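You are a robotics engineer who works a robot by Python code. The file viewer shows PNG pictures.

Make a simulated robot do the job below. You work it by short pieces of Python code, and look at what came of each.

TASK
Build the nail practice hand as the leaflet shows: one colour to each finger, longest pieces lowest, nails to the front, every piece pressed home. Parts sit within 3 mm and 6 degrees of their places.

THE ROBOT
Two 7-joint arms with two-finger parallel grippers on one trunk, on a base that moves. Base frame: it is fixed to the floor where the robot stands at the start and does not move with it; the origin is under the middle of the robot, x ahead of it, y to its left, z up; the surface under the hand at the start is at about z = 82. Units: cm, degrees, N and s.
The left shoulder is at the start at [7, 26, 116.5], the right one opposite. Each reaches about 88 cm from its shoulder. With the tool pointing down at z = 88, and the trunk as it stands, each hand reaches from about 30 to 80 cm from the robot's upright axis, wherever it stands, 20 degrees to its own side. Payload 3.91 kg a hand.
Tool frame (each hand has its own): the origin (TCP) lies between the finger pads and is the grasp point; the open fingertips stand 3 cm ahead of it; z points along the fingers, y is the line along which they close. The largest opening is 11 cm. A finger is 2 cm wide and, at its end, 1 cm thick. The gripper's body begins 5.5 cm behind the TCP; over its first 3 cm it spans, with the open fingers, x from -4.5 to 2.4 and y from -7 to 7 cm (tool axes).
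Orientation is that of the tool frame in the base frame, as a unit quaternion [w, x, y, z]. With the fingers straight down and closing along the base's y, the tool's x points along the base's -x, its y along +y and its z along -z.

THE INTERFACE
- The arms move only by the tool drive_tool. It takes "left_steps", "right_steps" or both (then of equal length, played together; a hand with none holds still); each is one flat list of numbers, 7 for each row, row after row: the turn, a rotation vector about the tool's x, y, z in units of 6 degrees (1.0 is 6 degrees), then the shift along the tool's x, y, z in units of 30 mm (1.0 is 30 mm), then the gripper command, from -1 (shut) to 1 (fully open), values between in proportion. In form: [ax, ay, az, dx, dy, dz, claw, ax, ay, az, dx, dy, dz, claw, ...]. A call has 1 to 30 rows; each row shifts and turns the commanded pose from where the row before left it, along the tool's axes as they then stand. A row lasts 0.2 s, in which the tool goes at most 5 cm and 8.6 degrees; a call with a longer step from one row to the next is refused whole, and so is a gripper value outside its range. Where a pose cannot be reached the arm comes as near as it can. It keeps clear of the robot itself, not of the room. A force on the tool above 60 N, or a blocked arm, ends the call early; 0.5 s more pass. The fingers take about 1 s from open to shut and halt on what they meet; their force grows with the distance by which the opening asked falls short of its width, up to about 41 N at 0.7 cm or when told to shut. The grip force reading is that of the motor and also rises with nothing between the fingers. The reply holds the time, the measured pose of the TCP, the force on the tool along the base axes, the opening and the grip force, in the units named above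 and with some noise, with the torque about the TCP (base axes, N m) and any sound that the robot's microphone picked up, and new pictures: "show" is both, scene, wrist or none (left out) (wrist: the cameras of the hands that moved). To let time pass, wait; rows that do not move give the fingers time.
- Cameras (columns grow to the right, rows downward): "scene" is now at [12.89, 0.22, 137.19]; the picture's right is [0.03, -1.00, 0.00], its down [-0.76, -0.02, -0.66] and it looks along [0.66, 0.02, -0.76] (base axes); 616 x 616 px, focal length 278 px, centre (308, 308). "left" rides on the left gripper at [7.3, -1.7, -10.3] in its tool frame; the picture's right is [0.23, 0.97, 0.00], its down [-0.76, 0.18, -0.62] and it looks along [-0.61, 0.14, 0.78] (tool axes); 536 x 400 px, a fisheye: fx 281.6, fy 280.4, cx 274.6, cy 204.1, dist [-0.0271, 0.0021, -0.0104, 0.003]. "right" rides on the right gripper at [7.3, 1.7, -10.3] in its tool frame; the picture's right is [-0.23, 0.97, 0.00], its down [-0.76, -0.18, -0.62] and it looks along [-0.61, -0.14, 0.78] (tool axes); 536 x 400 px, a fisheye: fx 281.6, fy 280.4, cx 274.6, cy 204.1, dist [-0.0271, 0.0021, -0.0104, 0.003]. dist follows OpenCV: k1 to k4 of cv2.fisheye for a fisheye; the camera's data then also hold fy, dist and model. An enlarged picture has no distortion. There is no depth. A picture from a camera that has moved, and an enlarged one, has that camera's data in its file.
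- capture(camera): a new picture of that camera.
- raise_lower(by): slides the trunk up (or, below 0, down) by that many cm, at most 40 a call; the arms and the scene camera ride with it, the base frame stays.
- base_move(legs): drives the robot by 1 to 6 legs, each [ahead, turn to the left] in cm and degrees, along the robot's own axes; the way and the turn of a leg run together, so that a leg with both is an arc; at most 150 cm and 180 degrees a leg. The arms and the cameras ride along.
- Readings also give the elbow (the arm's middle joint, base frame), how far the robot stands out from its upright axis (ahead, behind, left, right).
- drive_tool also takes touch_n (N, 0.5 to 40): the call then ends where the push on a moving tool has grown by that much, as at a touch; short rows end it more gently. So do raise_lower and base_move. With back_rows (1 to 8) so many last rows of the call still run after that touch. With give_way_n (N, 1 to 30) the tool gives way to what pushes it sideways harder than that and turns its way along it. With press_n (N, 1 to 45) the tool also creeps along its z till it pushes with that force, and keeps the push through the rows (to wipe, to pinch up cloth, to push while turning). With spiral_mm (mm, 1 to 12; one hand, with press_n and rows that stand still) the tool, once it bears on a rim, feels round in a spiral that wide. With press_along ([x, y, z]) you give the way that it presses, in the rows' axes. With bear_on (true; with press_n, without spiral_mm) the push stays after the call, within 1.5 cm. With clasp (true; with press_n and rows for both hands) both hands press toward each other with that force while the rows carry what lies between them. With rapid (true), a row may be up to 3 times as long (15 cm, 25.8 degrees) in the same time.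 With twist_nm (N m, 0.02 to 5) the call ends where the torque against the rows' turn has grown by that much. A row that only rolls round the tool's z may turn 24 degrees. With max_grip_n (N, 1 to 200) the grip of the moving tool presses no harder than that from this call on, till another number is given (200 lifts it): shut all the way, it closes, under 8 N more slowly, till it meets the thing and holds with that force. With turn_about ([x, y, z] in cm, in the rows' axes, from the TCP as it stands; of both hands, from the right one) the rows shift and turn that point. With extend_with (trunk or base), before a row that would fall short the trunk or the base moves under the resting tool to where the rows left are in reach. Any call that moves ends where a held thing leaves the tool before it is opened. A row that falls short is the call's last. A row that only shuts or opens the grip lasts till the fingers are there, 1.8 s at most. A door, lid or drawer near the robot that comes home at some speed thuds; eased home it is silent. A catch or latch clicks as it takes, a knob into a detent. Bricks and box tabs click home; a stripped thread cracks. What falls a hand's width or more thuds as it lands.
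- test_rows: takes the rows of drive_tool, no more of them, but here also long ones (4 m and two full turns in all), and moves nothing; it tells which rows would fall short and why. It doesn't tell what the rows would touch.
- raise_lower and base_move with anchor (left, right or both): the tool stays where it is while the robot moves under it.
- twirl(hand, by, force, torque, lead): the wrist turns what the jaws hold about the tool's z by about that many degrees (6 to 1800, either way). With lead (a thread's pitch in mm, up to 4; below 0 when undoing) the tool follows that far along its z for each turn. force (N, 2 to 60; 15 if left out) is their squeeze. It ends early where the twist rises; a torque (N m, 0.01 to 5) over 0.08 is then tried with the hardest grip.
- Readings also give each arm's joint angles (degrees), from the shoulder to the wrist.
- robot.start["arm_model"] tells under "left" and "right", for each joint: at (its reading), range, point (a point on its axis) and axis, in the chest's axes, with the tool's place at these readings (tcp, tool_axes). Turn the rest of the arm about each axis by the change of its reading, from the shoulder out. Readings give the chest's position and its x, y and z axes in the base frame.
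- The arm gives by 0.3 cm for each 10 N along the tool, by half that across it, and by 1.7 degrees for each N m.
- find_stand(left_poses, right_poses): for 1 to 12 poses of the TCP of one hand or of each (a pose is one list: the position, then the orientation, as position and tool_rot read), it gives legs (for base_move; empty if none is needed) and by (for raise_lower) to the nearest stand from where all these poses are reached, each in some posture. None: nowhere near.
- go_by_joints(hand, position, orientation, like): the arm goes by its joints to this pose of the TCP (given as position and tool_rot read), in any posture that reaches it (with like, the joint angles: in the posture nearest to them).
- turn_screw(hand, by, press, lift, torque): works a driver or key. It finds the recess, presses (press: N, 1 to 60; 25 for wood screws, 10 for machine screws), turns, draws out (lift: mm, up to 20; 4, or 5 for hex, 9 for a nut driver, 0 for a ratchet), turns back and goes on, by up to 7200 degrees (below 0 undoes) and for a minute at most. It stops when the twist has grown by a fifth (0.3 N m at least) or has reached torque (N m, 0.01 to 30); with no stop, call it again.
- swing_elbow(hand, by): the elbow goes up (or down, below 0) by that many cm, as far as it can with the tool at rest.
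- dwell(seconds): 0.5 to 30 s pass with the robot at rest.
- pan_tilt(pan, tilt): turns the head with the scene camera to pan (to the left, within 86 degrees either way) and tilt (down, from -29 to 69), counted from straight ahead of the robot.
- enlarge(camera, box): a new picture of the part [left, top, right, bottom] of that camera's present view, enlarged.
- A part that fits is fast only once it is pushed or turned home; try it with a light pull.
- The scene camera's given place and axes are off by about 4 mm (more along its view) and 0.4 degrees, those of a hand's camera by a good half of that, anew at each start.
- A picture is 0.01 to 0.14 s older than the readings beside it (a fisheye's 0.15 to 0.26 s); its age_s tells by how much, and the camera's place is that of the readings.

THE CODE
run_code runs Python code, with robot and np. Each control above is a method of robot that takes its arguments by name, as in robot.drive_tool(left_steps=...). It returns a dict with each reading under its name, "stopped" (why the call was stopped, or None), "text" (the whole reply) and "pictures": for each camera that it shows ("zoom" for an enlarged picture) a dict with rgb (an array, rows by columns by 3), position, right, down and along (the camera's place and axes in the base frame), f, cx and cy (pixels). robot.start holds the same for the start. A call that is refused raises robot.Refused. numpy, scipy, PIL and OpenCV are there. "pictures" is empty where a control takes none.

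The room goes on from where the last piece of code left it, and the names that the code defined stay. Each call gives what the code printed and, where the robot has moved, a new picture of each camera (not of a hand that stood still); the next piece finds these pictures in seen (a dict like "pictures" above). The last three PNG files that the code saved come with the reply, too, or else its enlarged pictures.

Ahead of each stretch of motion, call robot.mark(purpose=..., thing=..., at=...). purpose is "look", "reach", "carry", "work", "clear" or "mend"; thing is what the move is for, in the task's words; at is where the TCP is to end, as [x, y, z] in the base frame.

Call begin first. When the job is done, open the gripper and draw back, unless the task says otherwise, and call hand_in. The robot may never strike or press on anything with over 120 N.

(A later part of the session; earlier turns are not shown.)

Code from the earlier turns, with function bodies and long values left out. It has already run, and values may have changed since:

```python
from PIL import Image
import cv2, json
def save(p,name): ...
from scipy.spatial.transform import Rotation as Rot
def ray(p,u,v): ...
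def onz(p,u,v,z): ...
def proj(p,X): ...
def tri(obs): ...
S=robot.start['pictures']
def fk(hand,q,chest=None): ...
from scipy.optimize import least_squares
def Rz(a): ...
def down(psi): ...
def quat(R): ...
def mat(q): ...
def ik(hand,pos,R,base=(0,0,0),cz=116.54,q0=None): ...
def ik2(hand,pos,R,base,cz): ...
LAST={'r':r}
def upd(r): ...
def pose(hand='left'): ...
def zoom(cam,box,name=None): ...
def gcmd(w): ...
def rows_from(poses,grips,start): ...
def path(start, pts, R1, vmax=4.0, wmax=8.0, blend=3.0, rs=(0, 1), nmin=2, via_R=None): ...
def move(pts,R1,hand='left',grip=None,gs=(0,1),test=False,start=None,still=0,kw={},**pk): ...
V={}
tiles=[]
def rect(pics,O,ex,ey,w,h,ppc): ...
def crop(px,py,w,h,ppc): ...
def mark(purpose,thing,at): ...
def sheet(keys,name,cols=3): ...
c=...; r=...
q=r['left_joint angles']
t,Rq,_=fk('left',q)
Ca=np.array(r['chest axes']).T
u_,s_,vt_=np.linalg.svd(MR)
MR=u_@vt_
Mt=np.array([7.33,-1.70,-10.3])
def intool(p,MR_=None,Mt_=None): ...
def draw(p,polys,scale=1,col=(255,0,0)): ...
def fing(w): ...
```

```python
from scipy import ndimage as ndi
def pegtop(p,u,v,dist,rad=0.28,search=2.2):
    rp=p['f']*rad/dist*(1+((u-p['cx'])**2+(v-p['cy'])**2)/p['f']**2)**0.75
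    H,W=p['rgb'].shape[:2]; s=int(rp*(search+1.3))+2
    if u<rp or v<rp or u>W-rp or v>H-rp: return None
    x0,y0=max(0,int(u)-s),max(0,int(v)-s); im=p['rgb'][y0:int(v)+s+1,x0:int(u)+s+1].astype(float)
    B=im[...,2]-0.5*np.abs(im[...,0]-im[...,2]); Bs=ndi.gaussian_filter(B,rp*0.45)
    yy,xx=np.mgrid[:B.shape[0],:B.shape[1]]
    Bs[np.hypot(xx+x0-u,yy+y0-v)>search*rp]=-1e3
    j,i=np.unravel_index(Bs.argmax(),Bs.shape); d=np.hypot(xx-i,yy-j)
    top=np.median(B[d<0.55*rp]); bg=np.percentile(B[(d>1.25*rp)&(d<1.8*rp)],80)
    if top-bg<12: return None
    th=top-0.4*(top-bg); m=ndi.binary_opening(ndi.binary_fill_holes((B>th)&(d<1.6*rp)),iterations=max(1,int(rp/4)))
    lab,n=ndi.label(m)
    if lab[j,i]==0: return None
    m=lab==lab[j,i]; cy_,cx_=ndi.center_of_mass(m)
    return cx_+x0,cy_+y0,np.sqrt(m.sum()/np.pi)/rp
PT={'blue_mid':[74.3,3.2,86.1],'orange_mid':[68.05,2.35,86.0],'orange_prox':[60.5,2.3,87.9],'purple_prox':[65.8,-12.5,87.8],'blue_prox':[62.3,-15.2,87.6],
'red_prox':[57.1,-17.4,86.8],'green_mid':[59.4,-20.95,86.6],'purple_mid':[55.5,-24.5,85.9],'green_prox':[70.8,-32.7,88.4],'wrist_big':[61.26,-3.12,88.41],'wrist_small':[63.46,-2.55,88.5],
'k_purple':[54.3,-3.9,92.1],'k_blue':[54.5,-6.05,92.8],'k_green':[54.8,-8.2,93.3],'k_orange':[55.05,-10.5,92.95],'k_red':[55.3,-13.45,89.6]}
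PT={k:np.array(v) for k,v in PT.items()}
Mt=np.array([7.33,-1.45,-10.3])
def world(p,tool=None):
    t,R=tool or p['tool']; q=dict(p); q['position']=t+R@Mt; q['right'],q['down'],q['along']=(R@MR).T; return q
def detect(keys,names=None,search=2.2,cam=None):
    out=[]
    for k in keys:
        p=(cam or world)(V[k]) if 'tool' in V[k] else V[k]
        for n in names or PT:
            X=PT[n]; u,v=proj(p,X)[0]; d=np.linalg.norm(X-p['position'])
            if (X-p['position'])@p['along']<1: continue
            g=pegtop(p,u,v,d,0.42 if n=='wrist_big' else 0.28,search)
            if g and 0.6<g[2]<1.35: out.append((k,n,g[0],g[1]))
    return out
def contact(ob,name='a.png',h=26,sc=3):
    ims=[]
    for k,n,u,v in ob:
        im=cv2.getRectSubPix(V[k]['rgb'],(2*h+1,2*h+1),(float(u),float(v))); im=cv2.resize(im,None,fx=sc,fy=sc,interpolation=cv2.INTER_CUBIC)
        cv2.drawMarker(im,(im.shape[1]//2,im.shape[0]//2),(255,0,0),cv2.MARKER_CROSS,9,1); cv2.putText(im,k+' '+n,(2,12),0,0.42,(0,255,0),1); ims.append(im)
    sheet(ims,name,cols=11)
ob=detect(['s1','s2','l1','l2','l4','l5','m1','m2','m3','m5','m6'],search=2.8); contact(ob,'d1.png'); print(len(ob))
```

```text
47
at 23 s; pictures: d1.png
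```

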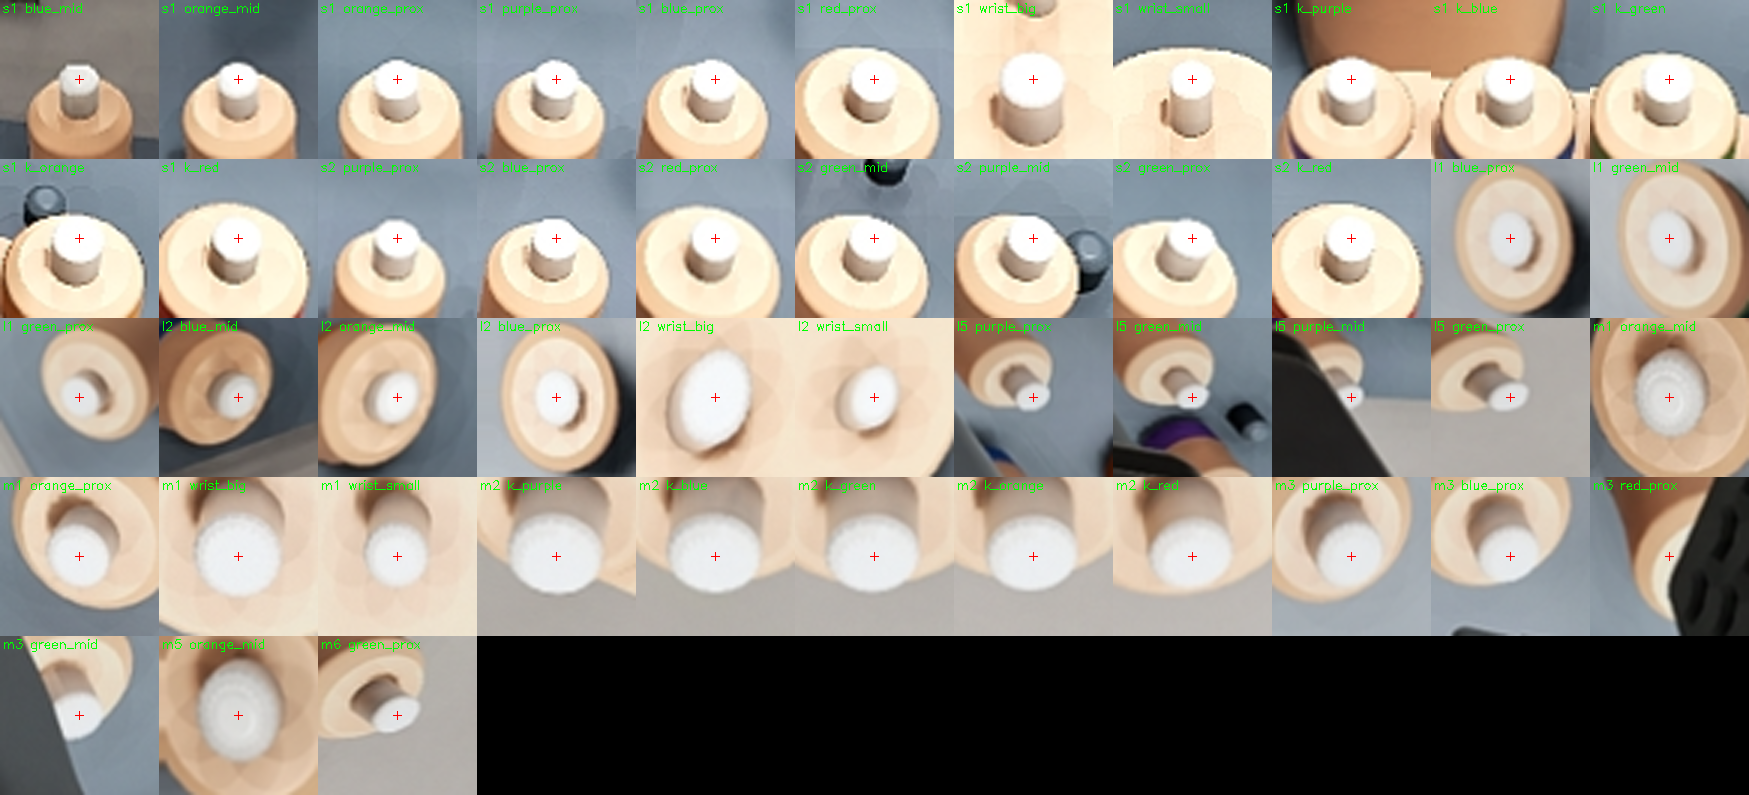

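```python
V['s3']=zoom('scene',[165,265,268,368])
bad={('l5','purple_mid'),('m3','red_prox'),('m3','green_mid')}
OB=[o for o in ob if (o[0],o[1]) not in bad]
PT['base_big']=np.array([56.4,25.6,84.0]);PT['base_small']=np.array([56.3,27.9,84.0])
extra=[('l3','base_big',293.5,353.5),('l3','base_small',228,346.5),('m4','base_big',311,337),('m4','base_small',250.5,313)]
for k in V:
    if 'tool' in V[k]: V[k]['stop']={'l1':'A','l2':'A','l3':'B','l4':'B','l5':'B'}.get(k,'C')
contact(extra,'d2.png',h=20,sc=6); save(V['s3'],'d3.png')
```

```text
at 23 s; pictures: d2.png, d3.png
```

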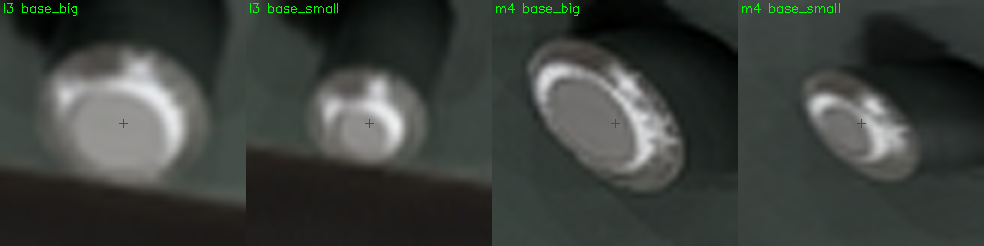

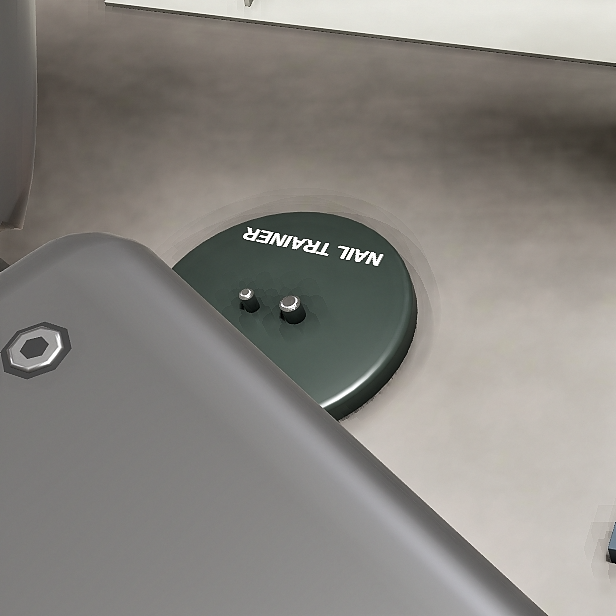

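```python
extra=[('l3','base_big',293.5,354.6),('l3','base_small',227.2,347.8),('m4','base_big',307.3,335.8),('m4','base_small',247.8,313.5),('s3','base_big',289.3,301.3),('s3','base_small',245.8,293.0)]
OB+=extra
# fingertip corners: (view, sx, sy, opening, u, v)
FO=[('f1',1,-1,8.0,708/2,166/2),('f1',-1,-1,8.0,695/2,445/2),('f2',1,1,8.0,410/2,136/2),('f2',-1,1,8.0,296/2,380/2)]
MR0=MR.copy(); Mt0=np.array([7.33,-1.70,-10.3]); STOP={}; SC={}
def rv(x): return Rot.from_rotvec(np.radians(x)).as_matrix()
def BA(verbose=True):
    global MR,Mt
    stops=sorted({V[o[0]]['stop'] for o in OB if 'tool' in V[o[0]]}); names=sorted({o[1] for o in OB})
    tool={V[k]['stop']:V[k]['tool'] for k in V if 'stop' in V[k]}
    s0=V['s1']; S0=np.stack([s0['right'],s0['down'],s0['along']],1)
    oi=np.array([names.index(o[1]) for o in OB]); ci=np.array([stops.index(V[o[0]]['stop']) if 'tool' in V[o[0]] else len(stops) for o in OB])
    ff=np.array([V[o[0]]['f'] for o in OB]); xy=np.array([[(o[2]+.5-V[o[0]]['cx']),(o[3]+.5-V[o[0]]['cy'])] for o in OB])/ff[:,None]
    dirs=np.c_[xy,np.ones(len(xy))]; dirs/=np.linalg.norm(dirs,axis=1)[:,None]
    P0=np.array([PT[n] for n in names]); ns=len(stops)
    def unpack(x):
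        mt=Mt0+x[:3]; mr=rv(x[3:6])@MR0; st=x[14:14+6*ns].reshape(-1,6)
        T=[(tool[s][0]+st[i,:3],rv(st[i,3:])@tool[s][1]) for i,s in enumerate(stops)]
        cams=[(t+R@mt,R@mr) for t,R in T]+[(s0['position']+x[6:9],rv(x[9:12])@S0)]
        return mt,mr,st,T,cams,P0+x[14+6*ns:].reshape(-1,3)
    def f(x,raw=False):
        mt,mr,st,T,cams,P=unpack(x)
        cp=np.array([c[0] for c in cams])[ci]; cR=np.array([c[1] for c in cams])[ci]
        e=np.cross(np.einsum('nij,ni->nj',cR,P[oi]-cp),dirs)
        fr=[]
        for k,sx,sy,w,u,v in FO:
            d=np.array([(u+.5-V[k]['cx'])/V[k]['f'],(v+.5-V[k]['cy'])/V[k]['f'],1]); d/=np.linalg.norm(d)
            fr+=list(np.cross(mr.T@(np.array([sx*(0.95+x[12]),sy*(w/2+0.02+x[13]),2.98])-mt),d))
        if raw: return e,np.array(fr)
        e=e/0.025; nn=np.linalg.norm(e,axis=1,keepdims=True); e=e/(1+(nn/2.5)**2)**0.25
        return np.r_[e.ravel(),np.array(fr)/0.02,x[:3]/0.25,x[3:6]/0.25,x[6:9]/0.5,x[9:12]/0.5,x[12]/0.08,x[13]/0.025,(st/[.07,.07,.07,.15,.15,.15]).ravel(),x[14+6*ns:]/2.0]
    s=least_squares(f,np.zeros(14+6*ns+3*len(names)),method='lm')
    Mt,MR,st,T,cams,P=unpack(s.x); e,fr=f(s.x,True)
    for n,X in zip(names,P): PT[n]=X
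    for k,t in zip(stops,T): STOP[k]=t
    SC['c']=cams[-1]
    cov=np.linalg.inv(s.jac.T@s.jac); sd=np.sqrt(np.diag(cov))
    if verbose:
        print('Mt',Mt,'sd',sd[:3],'rot',s.x[3:6],sd[3:6],'hw,dy',s.x[12:14],'scene',s.x[6:12],'finger res',np.abs(fr).max())
        for k,a in zip(stops,st): print('stop',k,a)
        en=np.linalg.norm(e,axis=1); print('rms',np.sqrt((en**2).mean()),[(OB[i][0],OB[i][1],round(en[i],3)) for i in np.argsort(-en)[:5]])
BA()
for n in PT: print(n,PT[n])
for a in ('base','wrist'):
    d=PT[a+'_small']-PT[a+'_big']; print(a,np.linalg.norm(d[:2]),np.degrees(np.arctan2(d[1],d[0])),(PT[a+'_small']+PT[a+'_big'])/2)
d=PT['k_purple']-PT['k_red']; print(np.degrees(np.arctan2(d[1],d[0])))
```

```text
Mt [  7.41  -1.48 -10.52] sd [0.06 0.04 0.07] rot [ 0.2   0.34 -0.19] [0.11 0.12 0.11] hw,dy [-0.    0.05] scene [-0.59 -0.11  0.52  0.25  0.22 -0.12] finger res 0.02712079962922731
stop A [-0.09 -0.13 -0.09 -0.24  0.17 -0.04]
stop B [-0.03 -0.06 -0.04 -0.05  0.12  0.28]
stop C [ 0.14  0.2   0.13  0.02 -0.26 -0.05]
rms 0.014529399841305472 [('l1', 'green_prox', np.float64(0.04)), ('s2', 'green_mid', np.float64(0.027)), ('l5', 'green_mid', np.float64(0.027)), ('l2', 'wrist_small', np.float64(0.026)), ('m6', 'green_prox', np.float64(0.025))]
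blue_mid [73.99  3.43 86.1 ]
orange_mid [67.67  2.58 86.  ]
orange_prox [59.84  3.16 87.42]
purple_prox [ 66.72 -12.79  86.69]
blue_prox [ 62.3  -15.39  87.5 ]
red_prox [ 56.91 -17.55  86.69]
green_mid [ 59.52 -21.31  86.27]
purple_mid [ 55.44 -24.91  85.93]
green_prox [ 71.06 -33.17  87.78]
wrist_big [60.88 -3.03 88.32]
wrist_small [63.11 -2.43 88.33]
k_purple [54.   -3.95 92.06]
k_blue [54.29 -6.14 92.77]
k_green [54.6  -8.44 93.17]
k_orange [ 54.9  -10.68  92.76]
k_red [ 55.29 -13.69  89.31]
base_big [56.32 25.26 84.12]
base_small [56.17 27.59 84.1 ]
base 2.335121248821264 93.86695910542677 [56.24 26.42 84.11]
wrist 2.3116436227693247 15.190913504236736 [61.99 -2.73 88.33]
97.56096741757688
at 23 s; pictures: none, as the robot has not moved
```

```python
LIVE=set(PT)-{'base_big','base_small'}; RAD={'wrist_big':0.42}
NS=[0]
def hidden(Xt,w):
    # is the sight line from the camera to Xt (tool frame) blocked by a finger or the body?
    P=Mt+np.linspace(0,1,120)[:,None]*(Xt-Mt); ay=np.abs(P[:,1]); m=0.35
    fin=(np.abs(P[:,0])<1.1+m)&(ay>w/2-m)&(ay<w/2+np.where(P[:,2]>0.8,1.1,2.2)+m)&(P[:,2]<3+m)&(P[:,2]>-6)
    body=(P[:,0]<1.9)&(ay<7.3)&(P[:,2]<-5.2)
    return bool((fin|body).any())
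FISH={k:S['left'][k] for k in('f','fy','cx','cy','dist')}
def fishuv(X,tool):
    p=dict(FISH); p['tool']=tool; return proj(world(p),X)
def zat(X,size_cm,tool,key=None):
    uv=fishuv(X,tool)[0]; d=np.linalg.norm(np.array(X)-(tool[0]+tool[1]@Mt)); h=max(281*size_cm/d/2,22)
    p=zoom('left',[max(0,uv[0]-h),max(0,uv[1]-h),min(536,uv[0]+h),min(400,uv[1]+h)])
    if key: V[key]=p
    return p
def pnp(ob,tool,sig=(.12,.12,.12,.2,.2,.2)):
    P=np.array([PT[o[1]] for o in ob]); dirs=np.array([[(o[2]+.5-V[o[0]]['cx'])/V[o[0]]['f'],(o[3]+.5-V[o[0]]['cy'])/V[o[0]]['f'],1] for o in ob]); dirs/=np.linalg.norm(dirs,axis=1)[:,None]
    def E(x):
        t,R=tool[0]+x[:3],rv(x[3:])@tool[1]; return np.cross((P-(t+R@Mt))@(R@MR),dirs)
    def f(x):
        e=E(x)/0.02; e=e/(1+(np.linalg.norm(e,axis=1,keepdims=True)/2.5)**2)**0.35; return np.r_[e.ravel(),x/np.array(sig)]
    s=least_squares(f,np.zeros(6)); return (tool[0]+s.x[:3],rv(s.x[3:])@tool[1]),s.x,np.linalg.norm(E(s.x),axis=1)
def look(names=None,show=True,skip=(),maxd=32,keep=True,held=None):
    NS[0]+=1; st='T%02d'%NS[0]; tool=pose('left'); w=LAST['r']['left_gripper_width']; ob=[]
    for n in sorted(names or LIVE):
        if n in skip: continue
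        Xt=tool[1].T@(PT[n]-tool[0]); uv=fishuv(PT[n],tool)[0]
        if hidden(Xt,w) or not(14<uv[0]<522 and 10<uv[1]<390) or np.linalg.norm(Xt-Mt)>maxd or np.hypot(uv[0]-274.6,uv[1]-204)>262: continue
        k=st+'_'+n; p=zat(PT[n],4.0,tool,k); p['stop']=st
        q=world(p); u,v=proj(q,PT[n])[0]
        g=pegtop(q,u,v,np.linalg.norm(Xt-Mt),RAD.get(n,0.28),1.5)
        if g and 0.7<g[2]<1.25: ob.append((k,n,g[0],g[1]))
    if ob:
        E,x,res=pnp(ob,tool); print(st,'corr',x,{o[1]:round(float(e),3) for o,e in zip(ob,res)})
        if keep: OB.extend([o for o,e in zip(ob,res) if e<0.12])
    else: E=tool; print(st,'no marks')
    STOP[st]=E
    if show and ob: contact(ob,'marks.png',h=70,sc=1)
    return E,st
def yaw(R): return np.degrees(np.arctan2(-R[1,0],-R[0,0]))
wc=(PT['wrist_small']+PT['wrist_big'])/2
r=move([[wc[0],wc[1],97],[wc[0],wc[1],93]],down(15.2-180),grip=gcmd(6.0),start=STOP['C'],blend=4)
E,st=look()
```

```text
n 5 stopped None pos [61.84 -3.06 92.69] err [-0.15 -0.33 -0.31] rot err [0.02 0.7  0.09] F [-0.1, 0.5, 0.0] w 5.97 q [97.3, 47.8, -122.6, 115.1, -63.2, -6.1, 14.2]
T01 corr [-0.09 -0.25 -0.06 -0.36  0.11  0.14] {'blue_prox': 0.001, 'green_mid': 0.014, 'orange_mid': 0.105, 'orange_prox': 0.015, 'purple_prox': 0.008}
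at 25 s; pictures: scene, left, marks.png
```

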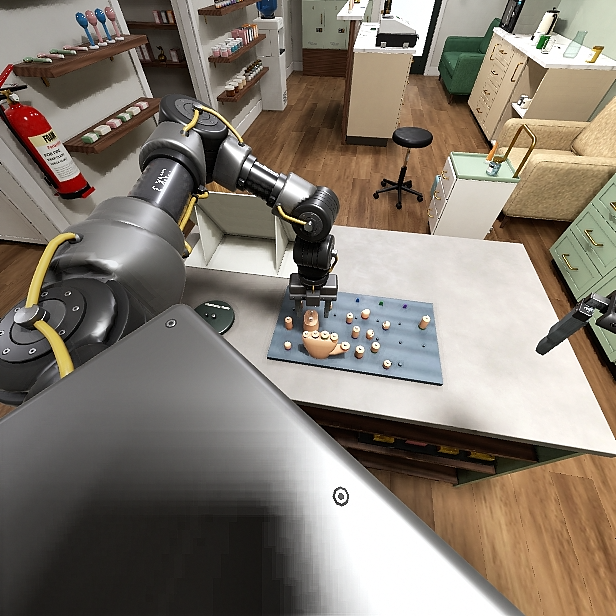

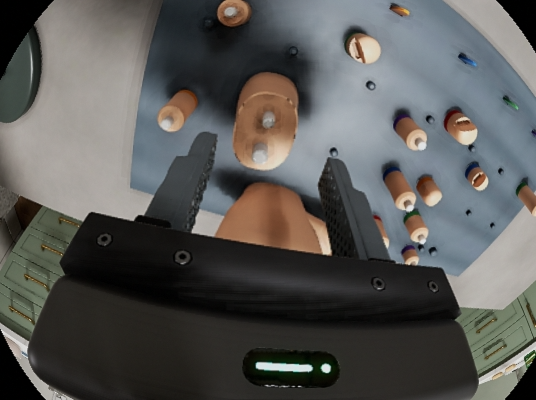

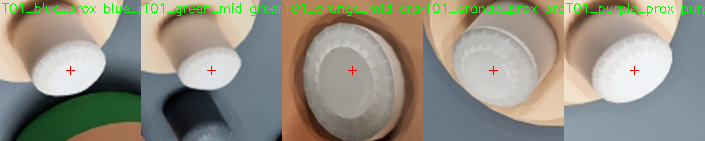

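```python
V['T01_w']=zoom('left',[215,65,320,180]);V['T01_w']['stop']='T01'
print([k for k in V if k.startswith('T01')])
sheet(['T01_w','T01_wrist_big','T01_wrist_small','T01_orange_mid','T01_orange_prox','T01_blue_prox'],'d1.png')
```

```text
['T01_blue_prox', 'T01_green_mid', 'T01_orange_mid', 'T01_orange_prox', 'T01_purple_prox', 'T01_wrist_big', 'T01_wrist_small', 'T01_w']
at 25 s; pictures: d1.png
```

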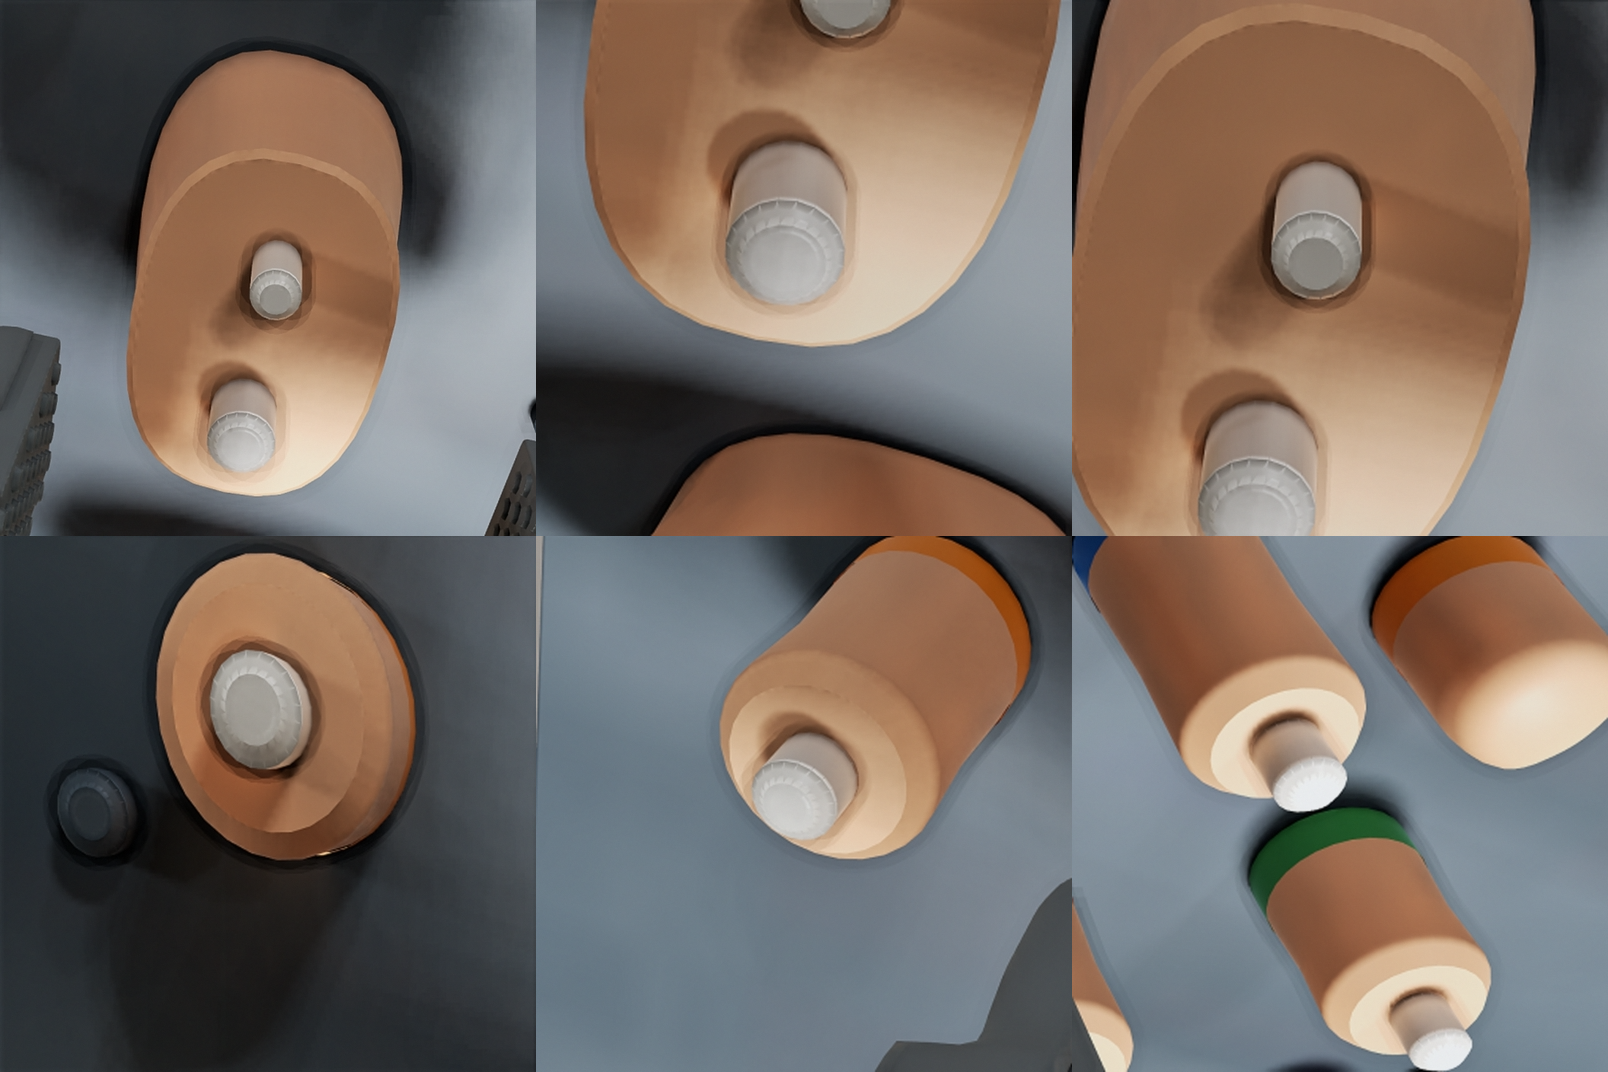

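```python
from scipy.spatial import ConvexHull
from scipy.optimize import minimize
TH=np.linspace(0,2*np.pi,72,endpoint=False)
def circ(X,r,dz=0,R=None):
    c=np.c_[r*np.cos(TH),r*np.sin(TH),np.full(len(TH),dz)]
    return np.array(X)+(c if R is None else c@R.T)
def resample(P,n):
    P=np.vstack([P,P[:1]]); L=np.r_[0,np.cumsum(np.linalg.norm(np.diff(P,axis=0),axis=1))]; s=np.linspace(0,L[-1],n,endpoint=False)
    Q=np.stack([np.interp(s,L,P[:,k]) for k in range(2)],1); T=np.roll(Q,-1,0)-np.roll(Q,1,0); T/=np.linalg.norm(T,axis=1)[:,None]
    return Q,np.c_[T[:,1],-T[:,0]]
def hull(p,X,prof,n=90,R=None):
    uv=proj(p,np.vstack([circ(X,r,dz,R) for r,dz in prof]))-0.5
    return resample(uv[ConvexHull(uv).vertices],n)
def grads(p,sig):
    im=p['rgb'].astype(np.float32)+12; ch=np.stack([0.35*np.log(im.mean(2)),np.log(im[...,0]/im[...,2]),np.log(im[...,1]/im[...,2])*0.6],2)
    ch=cv2.GaussianBlur(ch,(0,0),sig)
    return cv2.Sobel(ch,cv2.CV_32F,1,0,ksize=1)*sig,cv2.Sobel(ch,cv2.CV_32F,0,1,ksize=1)*sig
def escore(G,Q,N,per=False):
    Q=Q.astype(np.float32).reshape(-1,N.shape[0],2)
    gx=cv2.remap(G[0],Q[...,0],Q[...,1],cv2.INTER_LINEAR);gy=cv2.remap(G[1],Q[...,0],Q[...,1],cv2.INTER_LINEAR)
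    g=np.linalg.norm(gx*N[:,:1]+gy*N[:,1:],axis=2); t=np.linalg.norm(-gx*N[:,1:]+gy*N[:,:1],axis=2)
    s=np.sqrt(np.maximum(g-0.7*t,0)+0.003)
    return s if per else s.mean(1)
def pegprof(r,L): return [(r-0.12,0.12),(r,0),(r,-(L-0.12))]
def pegfit(p,X,r,L,search=0.45):
    Q,N=hull(p,X,pegprof(r,L)); ppc=p['f']/np.linalg.norm(X-p['position'])
    G=grads(p,max(0.8,ppc*0.012)); u0=proj(p,X)[0]-0.5
    st=max(0.7,ppc*0.012); a=np.arange(-search*ppc,search*ppc+st,st); sh=np.stack(np.meshgrid(a,a),2).reshape(-1,2)
    s=escore(G,Q[None]+sh[:,None],N); b=sh[s.argmax()]
    a=np.linspace(-1.5*st,1.5*st,13); sh=b+np.stack(np.meshgrid(a,a),2).reshape(-1,2); s=escore(G,Q[None]+sh[:,None],N); b=sh[s.argmax()]
    return u0+b,s.max(),Q+b
for k,n in [('T01_wrist_big','wrist_big'),('T01_wrist_small','wrist_small'),('T01_orange_prox','orange_prox'),('T01_blue_prox','blue_prox'),('m2','k_green')]:
    p=world(V[k],STOP[V[k]['stop']]); best=[]
    for r_ in (np.arange(0.36,0.44,0.01) if 'big' in n else np.arange(0.26,0.33,0.01)):
        for L_ in np.arange(0.6,1.15,0.05):
            uv,s,Q=pegfit(p,PT[n],r_,L_,0.25); best.append((s,r_,L_))
    print(n,np.round(sorted(best)[-3:],3).tolist())
```

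```text
wrist_big [[0.247, 0.44, 0.75], [0.248, 0.44, 1.05], [0.249, 0.44, 1.1]]
wrist_small [[0.386, 0.33, 1.0], [0.397, 0.33, 1.1], [0.397, 0.33, 1.05]]
orange_prox [[0.364, 0.33, 0.8], [0.373, 0.33, 0.9], [0.378, 0.33, 0.85]]
blue_prox [[0.365, 0.33, 0.8], [0.376, 0.33, 0.9], [0.381, 0.33, 0.95]]
k_green [[0.26, 0.32, 0.85], [0.262, 0.33, 0.85], [0.265, 0.33, 0.8]]
at 25 s; pictures: none, as the robot has not moved
```

```python
def grads(p,sig):
    im=p['rgb'].astype(np.float32)+3; ch=np.stack([0.12*np.log(im.mean(2)),np.log((im[...,0]+.5*im[...,1])/(1.5*im[...,2])).clip(-0.3,0.45),0*im[...,0]],2)
    ch=cv2.GaussianBlur(ch,(0,0),sig)
    return cv2.Sobel(ch,cv2.CV_32F,1,0,ksize=1)*sig,cv2.Sobel(ch,cv2.CV_32F,0,1,ksize=1)*sig
def ovl(p,Q,uv,h=110,sc=2,txt=''):
    im=cv2.getRectSubPix(p['rgb'],(2*h+1,2*h+1),(float(uv[0]),float(uv[1]))); im=cv2.resize(im,None,fx=sc,fy=sc,interpolation=cv2.INTER_CUBIC)
    for q in Q:
        a=(q-uv+h+0.5)*sc-0.5; cv2.circle(im,(int(round(a[0])),int(round(a[1]))),0,(255,0,0),1)
    cv2.drawMarker(im,(im.shape[1]//2,im.shape[0]//2),(255,0,0),cv2.MARKER_CROSS,9,1); cv2.putText(im,txt,(2,12),0,0.42,(0,255,0),1); return im
ims=[]
for k,n in [('T01_wrist_big','wrist_big'),('T01_wrist_small','wrist_small'),('T01_orange_prox','orange_prox'),('T01_blue_prox','blue_prox'),('m2','k_green'),('T01_orange_mid','orange_mid')]:
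    p=world(V[k],STOP[V[k]['stop']]); best=[]
    for r_ in (np.arange(0.38,0.5,0.015) if 'big' in n else np.arange(0.27,0.38,0.015)):
        for L_ in np.arange(0.7,1.25,0.05):
            uv,s,Q=pegfit(p,PT[n],r_,L_,0.25); best.append((s,r_,L_))
    print(n,np.round(sorted(best)[-3:],3).tolist()); s,r_,L_=max(best); uv,s,Q=pegfit(p,PT[n],r_,L_,0.25); ims.append(ovl(p,Q,uv,h=135))
sheet(ims,'d1.png')
```

```text
wrist_big [[0.282, 0.485, 1.1], [0.312, 0.485, 1.15], [0.327, 0.485, 1.2]]
wrist_small [[0.4, 0.36, 1.1], [0.413, 0.345, 1.15], [0.422, 0.345, 1.2]]
orange_prox [[0.347, 0.345, 0.85], [0.362, 0.345, 0.8], [0.363, 0.345, 0.75]]
blue_prox [[0.292, 0.345, 0.75], [0.298, 0.345, 0.95], [0.3, 0.345, 0.9]]
k_green [[0.211, 0.345, 0.7], [0.215, 0.33, 0.8], [0.215, 0.345, 0.75]]
orange_mid [[0.421, 0.345, 0.75], [0.424, 0.345, 0.85], [0.426, 0.345, 0.8]]
at 25 s; pictures: d1.png
```

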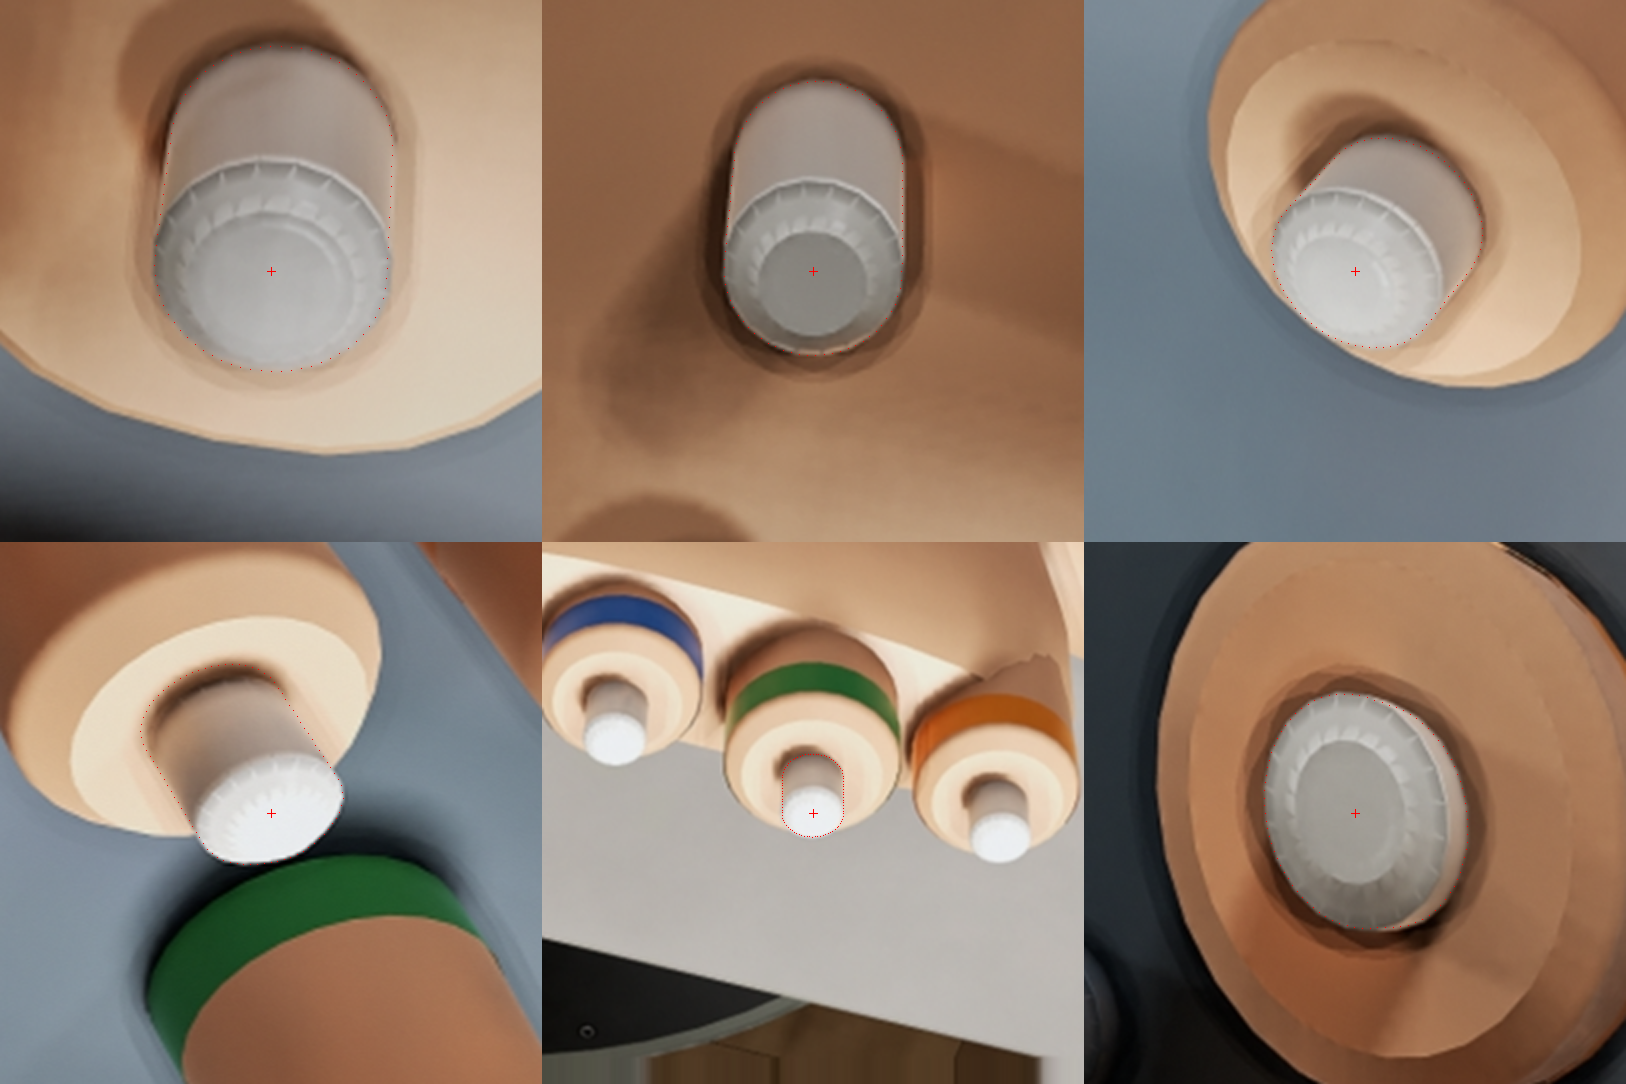

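```python
DIM={'wrist_big':(0.49,1.2),'wrist_small':(0.345,1.2)}
def scene_cal(p):
    q=dict(p); q['position']=SC['c'][0]; q['right'],q['down'],q['along']=SC['c'][1].T; return q
def cal(k):
    return world(V[k],STOP[V[k]['stop']]) if 'tool' in V[k] else scene_cal(V[k])
pairs=[(o[0],o[1]) for o in OB if not o[1].startswith('base')]+[('T01_wrist_big','wrist_big'),('T01_wrist_small','wrist_small'),('m5','blue_mid'),('l2','purple_prox'),('l1','purple_prox'),('s2','blue_prox')]
pairs=list(dict.fromkeys(pairs)); NB=[];ims=[]
for k,n in pairs:
    p=cal(k); u,v=proj(p,PT[n])[0]
    if not(8<u<p['rgb'].shape[1]-8 and 8<v<p['rgb'].shape[0]-8): continue
    uv,s,Q=pegfit(p,PT[n]-[0,0,0.05],*DIM.get(n,(0.345,0.8)),0.4); NB.append((k,n,uv[0],uv[1]))
    h=int(np.ptp(Q,axis=0).max()*0.9); im=ovl(p,Q,uv,h=h,sc=max(1,int(round(170/(2*h+1)))),txt=k+' '+n); ims.append(cv2.resize(im,(170,170),interpolation=cv2.INTER_AREA))
sheet(ims,'d1.png',cols=10)
OB=NB+extra; BA()
```

```text
Mt [  7.4   -1.48 -10.5 ] sd [0.05 0.04 0.07] rot [ 0.16  0.34 -0.16] [0.11 0.12 0.11] hw,dy [-0.    0.04] scene [-0.92 -0.1   0.32  0.4  -0.07 -0.23] finger res 0.024136608511748037
stop A [-0.09 -0.1  -0.25 -0.21  0.19 -0.09]
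stop B [-0.   -0.01  0.03 -0.02  0.07  0.23]
stop C [ 0.17  0.27  0.21  0.1  -0.27 -0.14]
stop T01 [-0.06 -0.16  0.   -0.16  0.06  0.13]
rms 0.03025834532961956 [('l1', 'green_prox', np.float64(0.189)), ('m3', 'blue_prox', np.float64(0.063)), ('l1', 'green_mid', np.float64(0.042)), ('l2', 'wrist_big', np.float64(0.034)), ('l2', 'blue_mid', np.float64(0.033))]
at 25 s; pictures: d1.png
```

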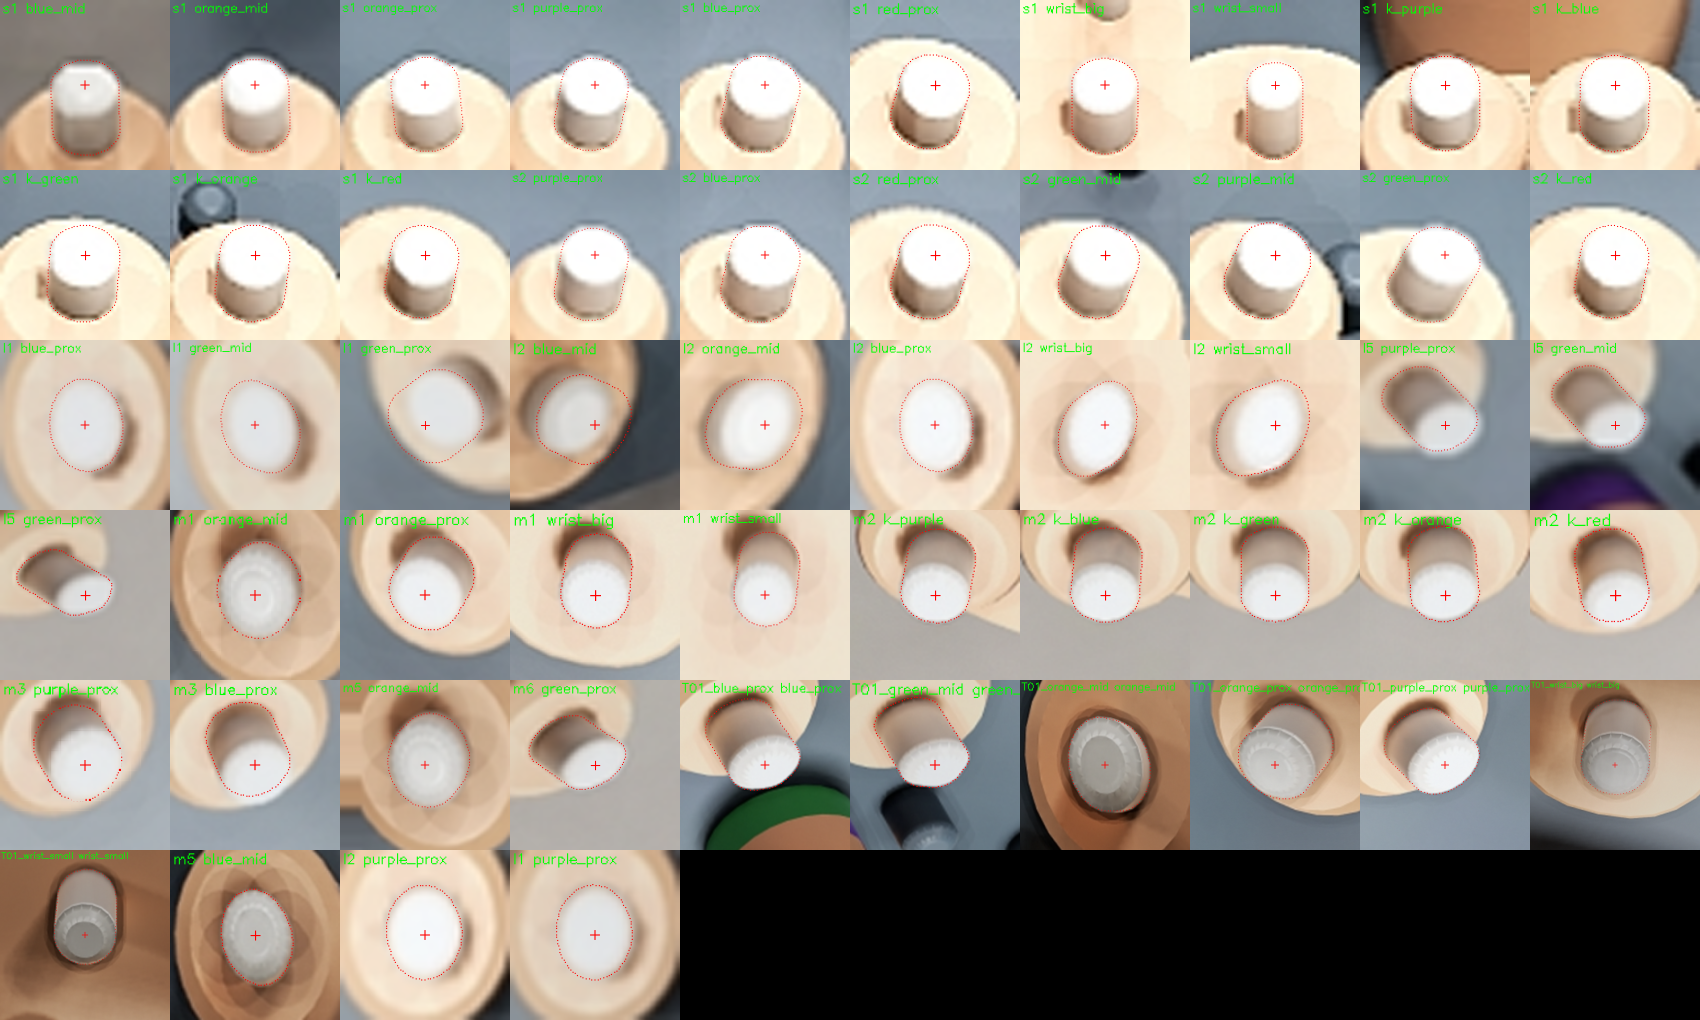

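```python
OB=[o for o in OB if (o[0],o[1]) not in {('l1','green_prox'),('l2','blue_mid'),('m3','blue_prox')}]
BA()
r=upd(robot.dwell(seconds=0.5)); print(r['left_position'],r['left_tool_rot'],r['left_joint angles'],r['chest position'],r['chest axes'])
for k in ('T01_w',):
    p=cal(k)
    for n in ('wrist_big','wrist_small'):
        uv,s,Q=pegfit(p,PT[n],*DIM[n]); print(n,onz(p,uv[0]+.5,uv[1]+.5,PT[n][2])-PT[n])
t,R=STOP['T01']
for n in ('wrist_big','wrist_small'): print(n,PT[n],R.T@(PT[n]-t))
print(V['T01_w']['position'],V['T01_wrist_big']['position'],t+R@Mt)
V['T01_s']=zoom('scene',[265,250,365,350]); V['T01_f1']=zoom('left',[150,120,240,230]);V['T01_f2']=zoom('left',[295,145,385,255])
def fing(w,hw=0.95): return [np.array([[hw,s*w/2,-3],[hw,s*w/2,3],[-hw,s*w/2,3],[-hw,s*w/2,-3]]) for s in(-1,1)]
sheet([draw(scene_cal(V['T01_s']),[P@R.T+t for P in fing(5.97)],1.5)]+[draw(intool(V[k]),fing(5.97+.12),1.5) for k in('T01_f1','T01_f2')],'d1.png')
```

```text
Mt [  7.41  -1.46 -10.51] sd [0.05 0.04 0.07] rot [ 0.25  0.32 -0.15] [0.11 0.12 0.11] hw,dy [-0.    0.04] scene [-0.69 -0.15  0.4   0.48  0.13 -0.26] finger res 0.022874629839424898
stop A [-0.1  -0.06 -0.15 -0.17  0.16 -0.04]
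stop B [-0.   -0.05  0.01 -0.01  0.09  0.22]
stop C [ 0.17  0.25  0.15  0.15 -0.28 -0.15]
stop T01 [-0.06 -0.14 -0.02 -0.14  0.06  0.13]
rms 0.019340467078092536 [('l1', 'green_mid', np.float64(0.087)), ('l2', 'wrist_small', np.float64(0.047)), ('l2', 'wrist_big', np.float64(0.043)), ('m3', 'purple_prox', np.float64(0.038)), ('m2', 'k_red', np.float64(0.03))]
[61.87, -3.06, 92.72] [0.0, 0.991, 0.133, -0.006] [97.3, 47.9, -122.6, 115.1, -63.2, -6.1, 14.2] [7.82, -15.67, 128.29] [[0.9092, -0.4163, -0.0002], [0.4163, 0.9092, -0.0003], [0.0003, 0.0001, 1.0]]
wrist_big [-0. -0.  0.]
wrist_small [ 0. -0.  0.]
wrist_big [60.9  -2.91 88.34] [-0.72 -0.5   4.34]
wrist_small [63.13 -2.31 88.35] [ 1.6  -0.49  4.3 ]
[ 68.65   0.43 103.  ] [ 68.65   0.43 103.  ] [ 68.67   0.2  103.08]
at 25 s; pictures: scene
```

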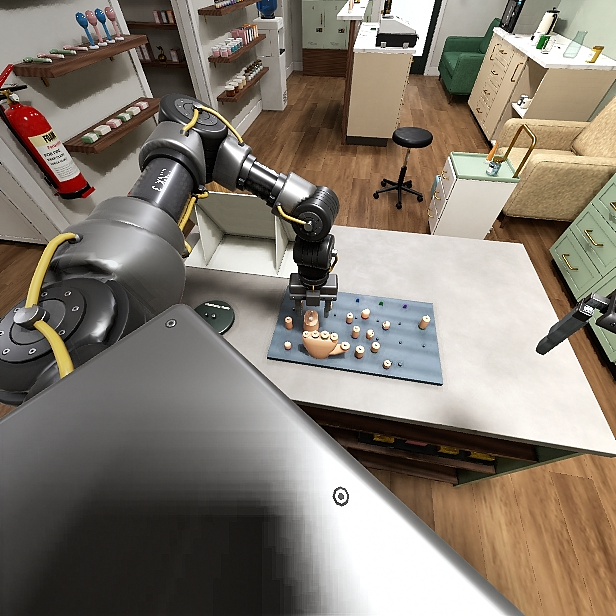

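View /workdir/runs/start0/d1.png

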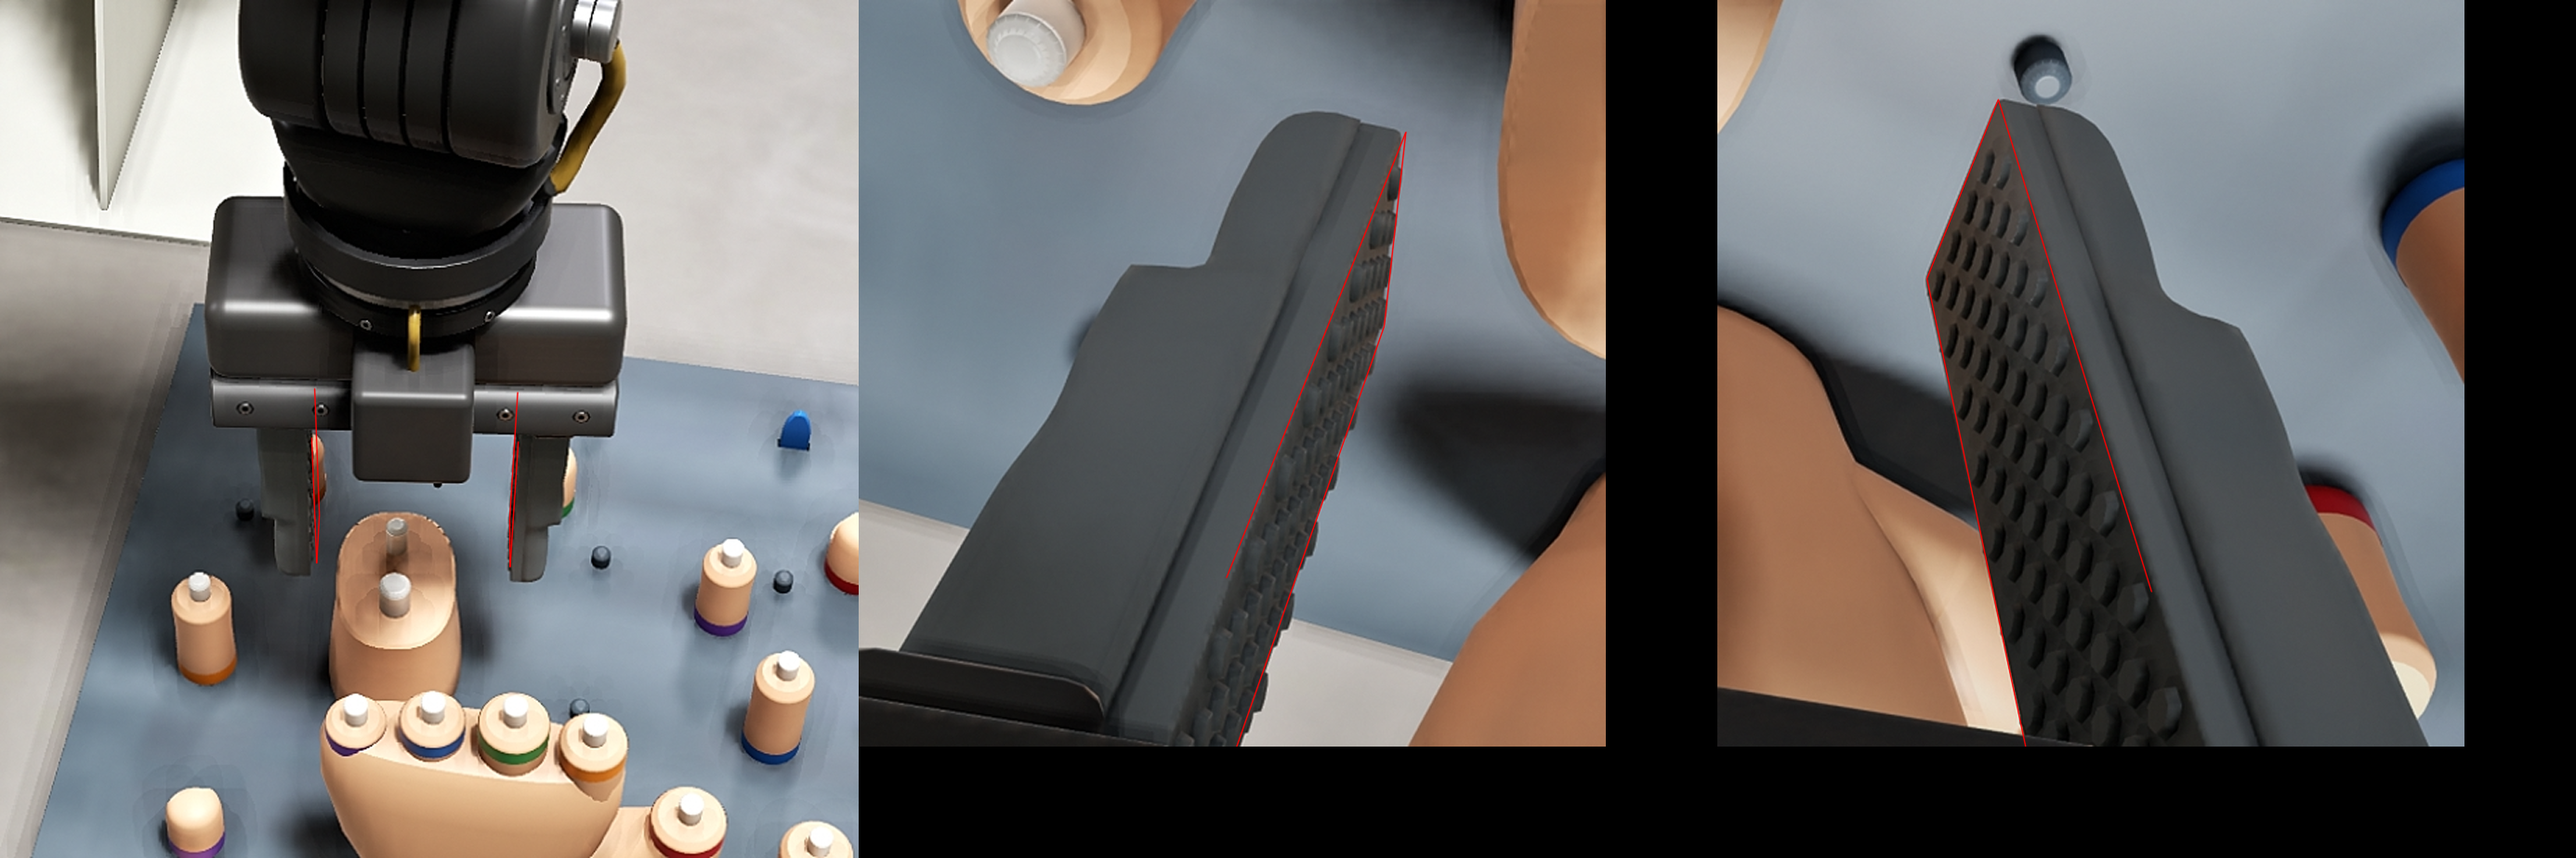

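```python
V['B_f1']=tiles[7];V['B_f2']=tiles[10]
print(len(tiles))
FC=[]
ims=[]
for k,sy,w in [('B_f1',-1,11.02),('f1',-1,8.0),('T01_f1',-1,5.97),('B_f2',1,11.02),('f2',1,8.0),('T01_f2',1,5.97)]:
    for sx in (1,-1):
        p=intool(V[k]); uv=proj(p,[sx*0.95,sy*(w/2+0.06),2.98])[0]-0.5
        if not(5<uv[0]<530 and 5<uv[1]<530): continue
        im=cv2.getRectSubPix(p['rgb'],(61,61),(float(uv[0]),float(uv[1]))); im=cv2.resize(im,None,fx=5,fy=5,interpolation=cv2.INTER_CUBIC)
        im=(255*(im/255.)**0.7).astype(np.uint8)
        cv2.drawMarker(im,(152,152),(255,0,0),cv2.MARKER_CROSS,9,1); cv2.putText(im,'%s %d'%(k,sx),(2,14),0,0.5,(0,255,0),1); ims.append(im); FC.append((k,sx,sy,w,uv))
sheet(ims,'d1.png',cols=5); print([(f[0],f[1]) for f in FC])
p=scene_cal(V['T01_s']); t,R=STOP['T01']; ims=[]
for sy in(-1,1):
    uv=proj(p,t+R@np.array([-0.95,sy*3.04,2.98]))[0]-0.5
    im=cv2.getRectSubPix(p['rgb'],(81,81),(float(uv[0]),float(uv[1]))); im=cv2.resize(im,None,fx=7,fy=7,interpolation=cv2.INTER_CUBIC); cv2.drawMarker(im,(283,283),(255,0,0),cv2.MARKER_CROSS,9,1); ims.append(im); print(uv)
sheet(ims,'d2.png')
```

```text
12
[('B_f1', 1), ('B_f1', -1), ('f1', 1), ('f1', -1), ('T01_f1', 1), ('T01_f1', -1), ('B_f2', 1), ('f2', 1), ('f2', -1), ('T01_f2', 1), ('T01_f2', -1)]
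[224.92 402.93]
[366.26 405.78]
at 25 s; pictures: d1.png, d2.png
```

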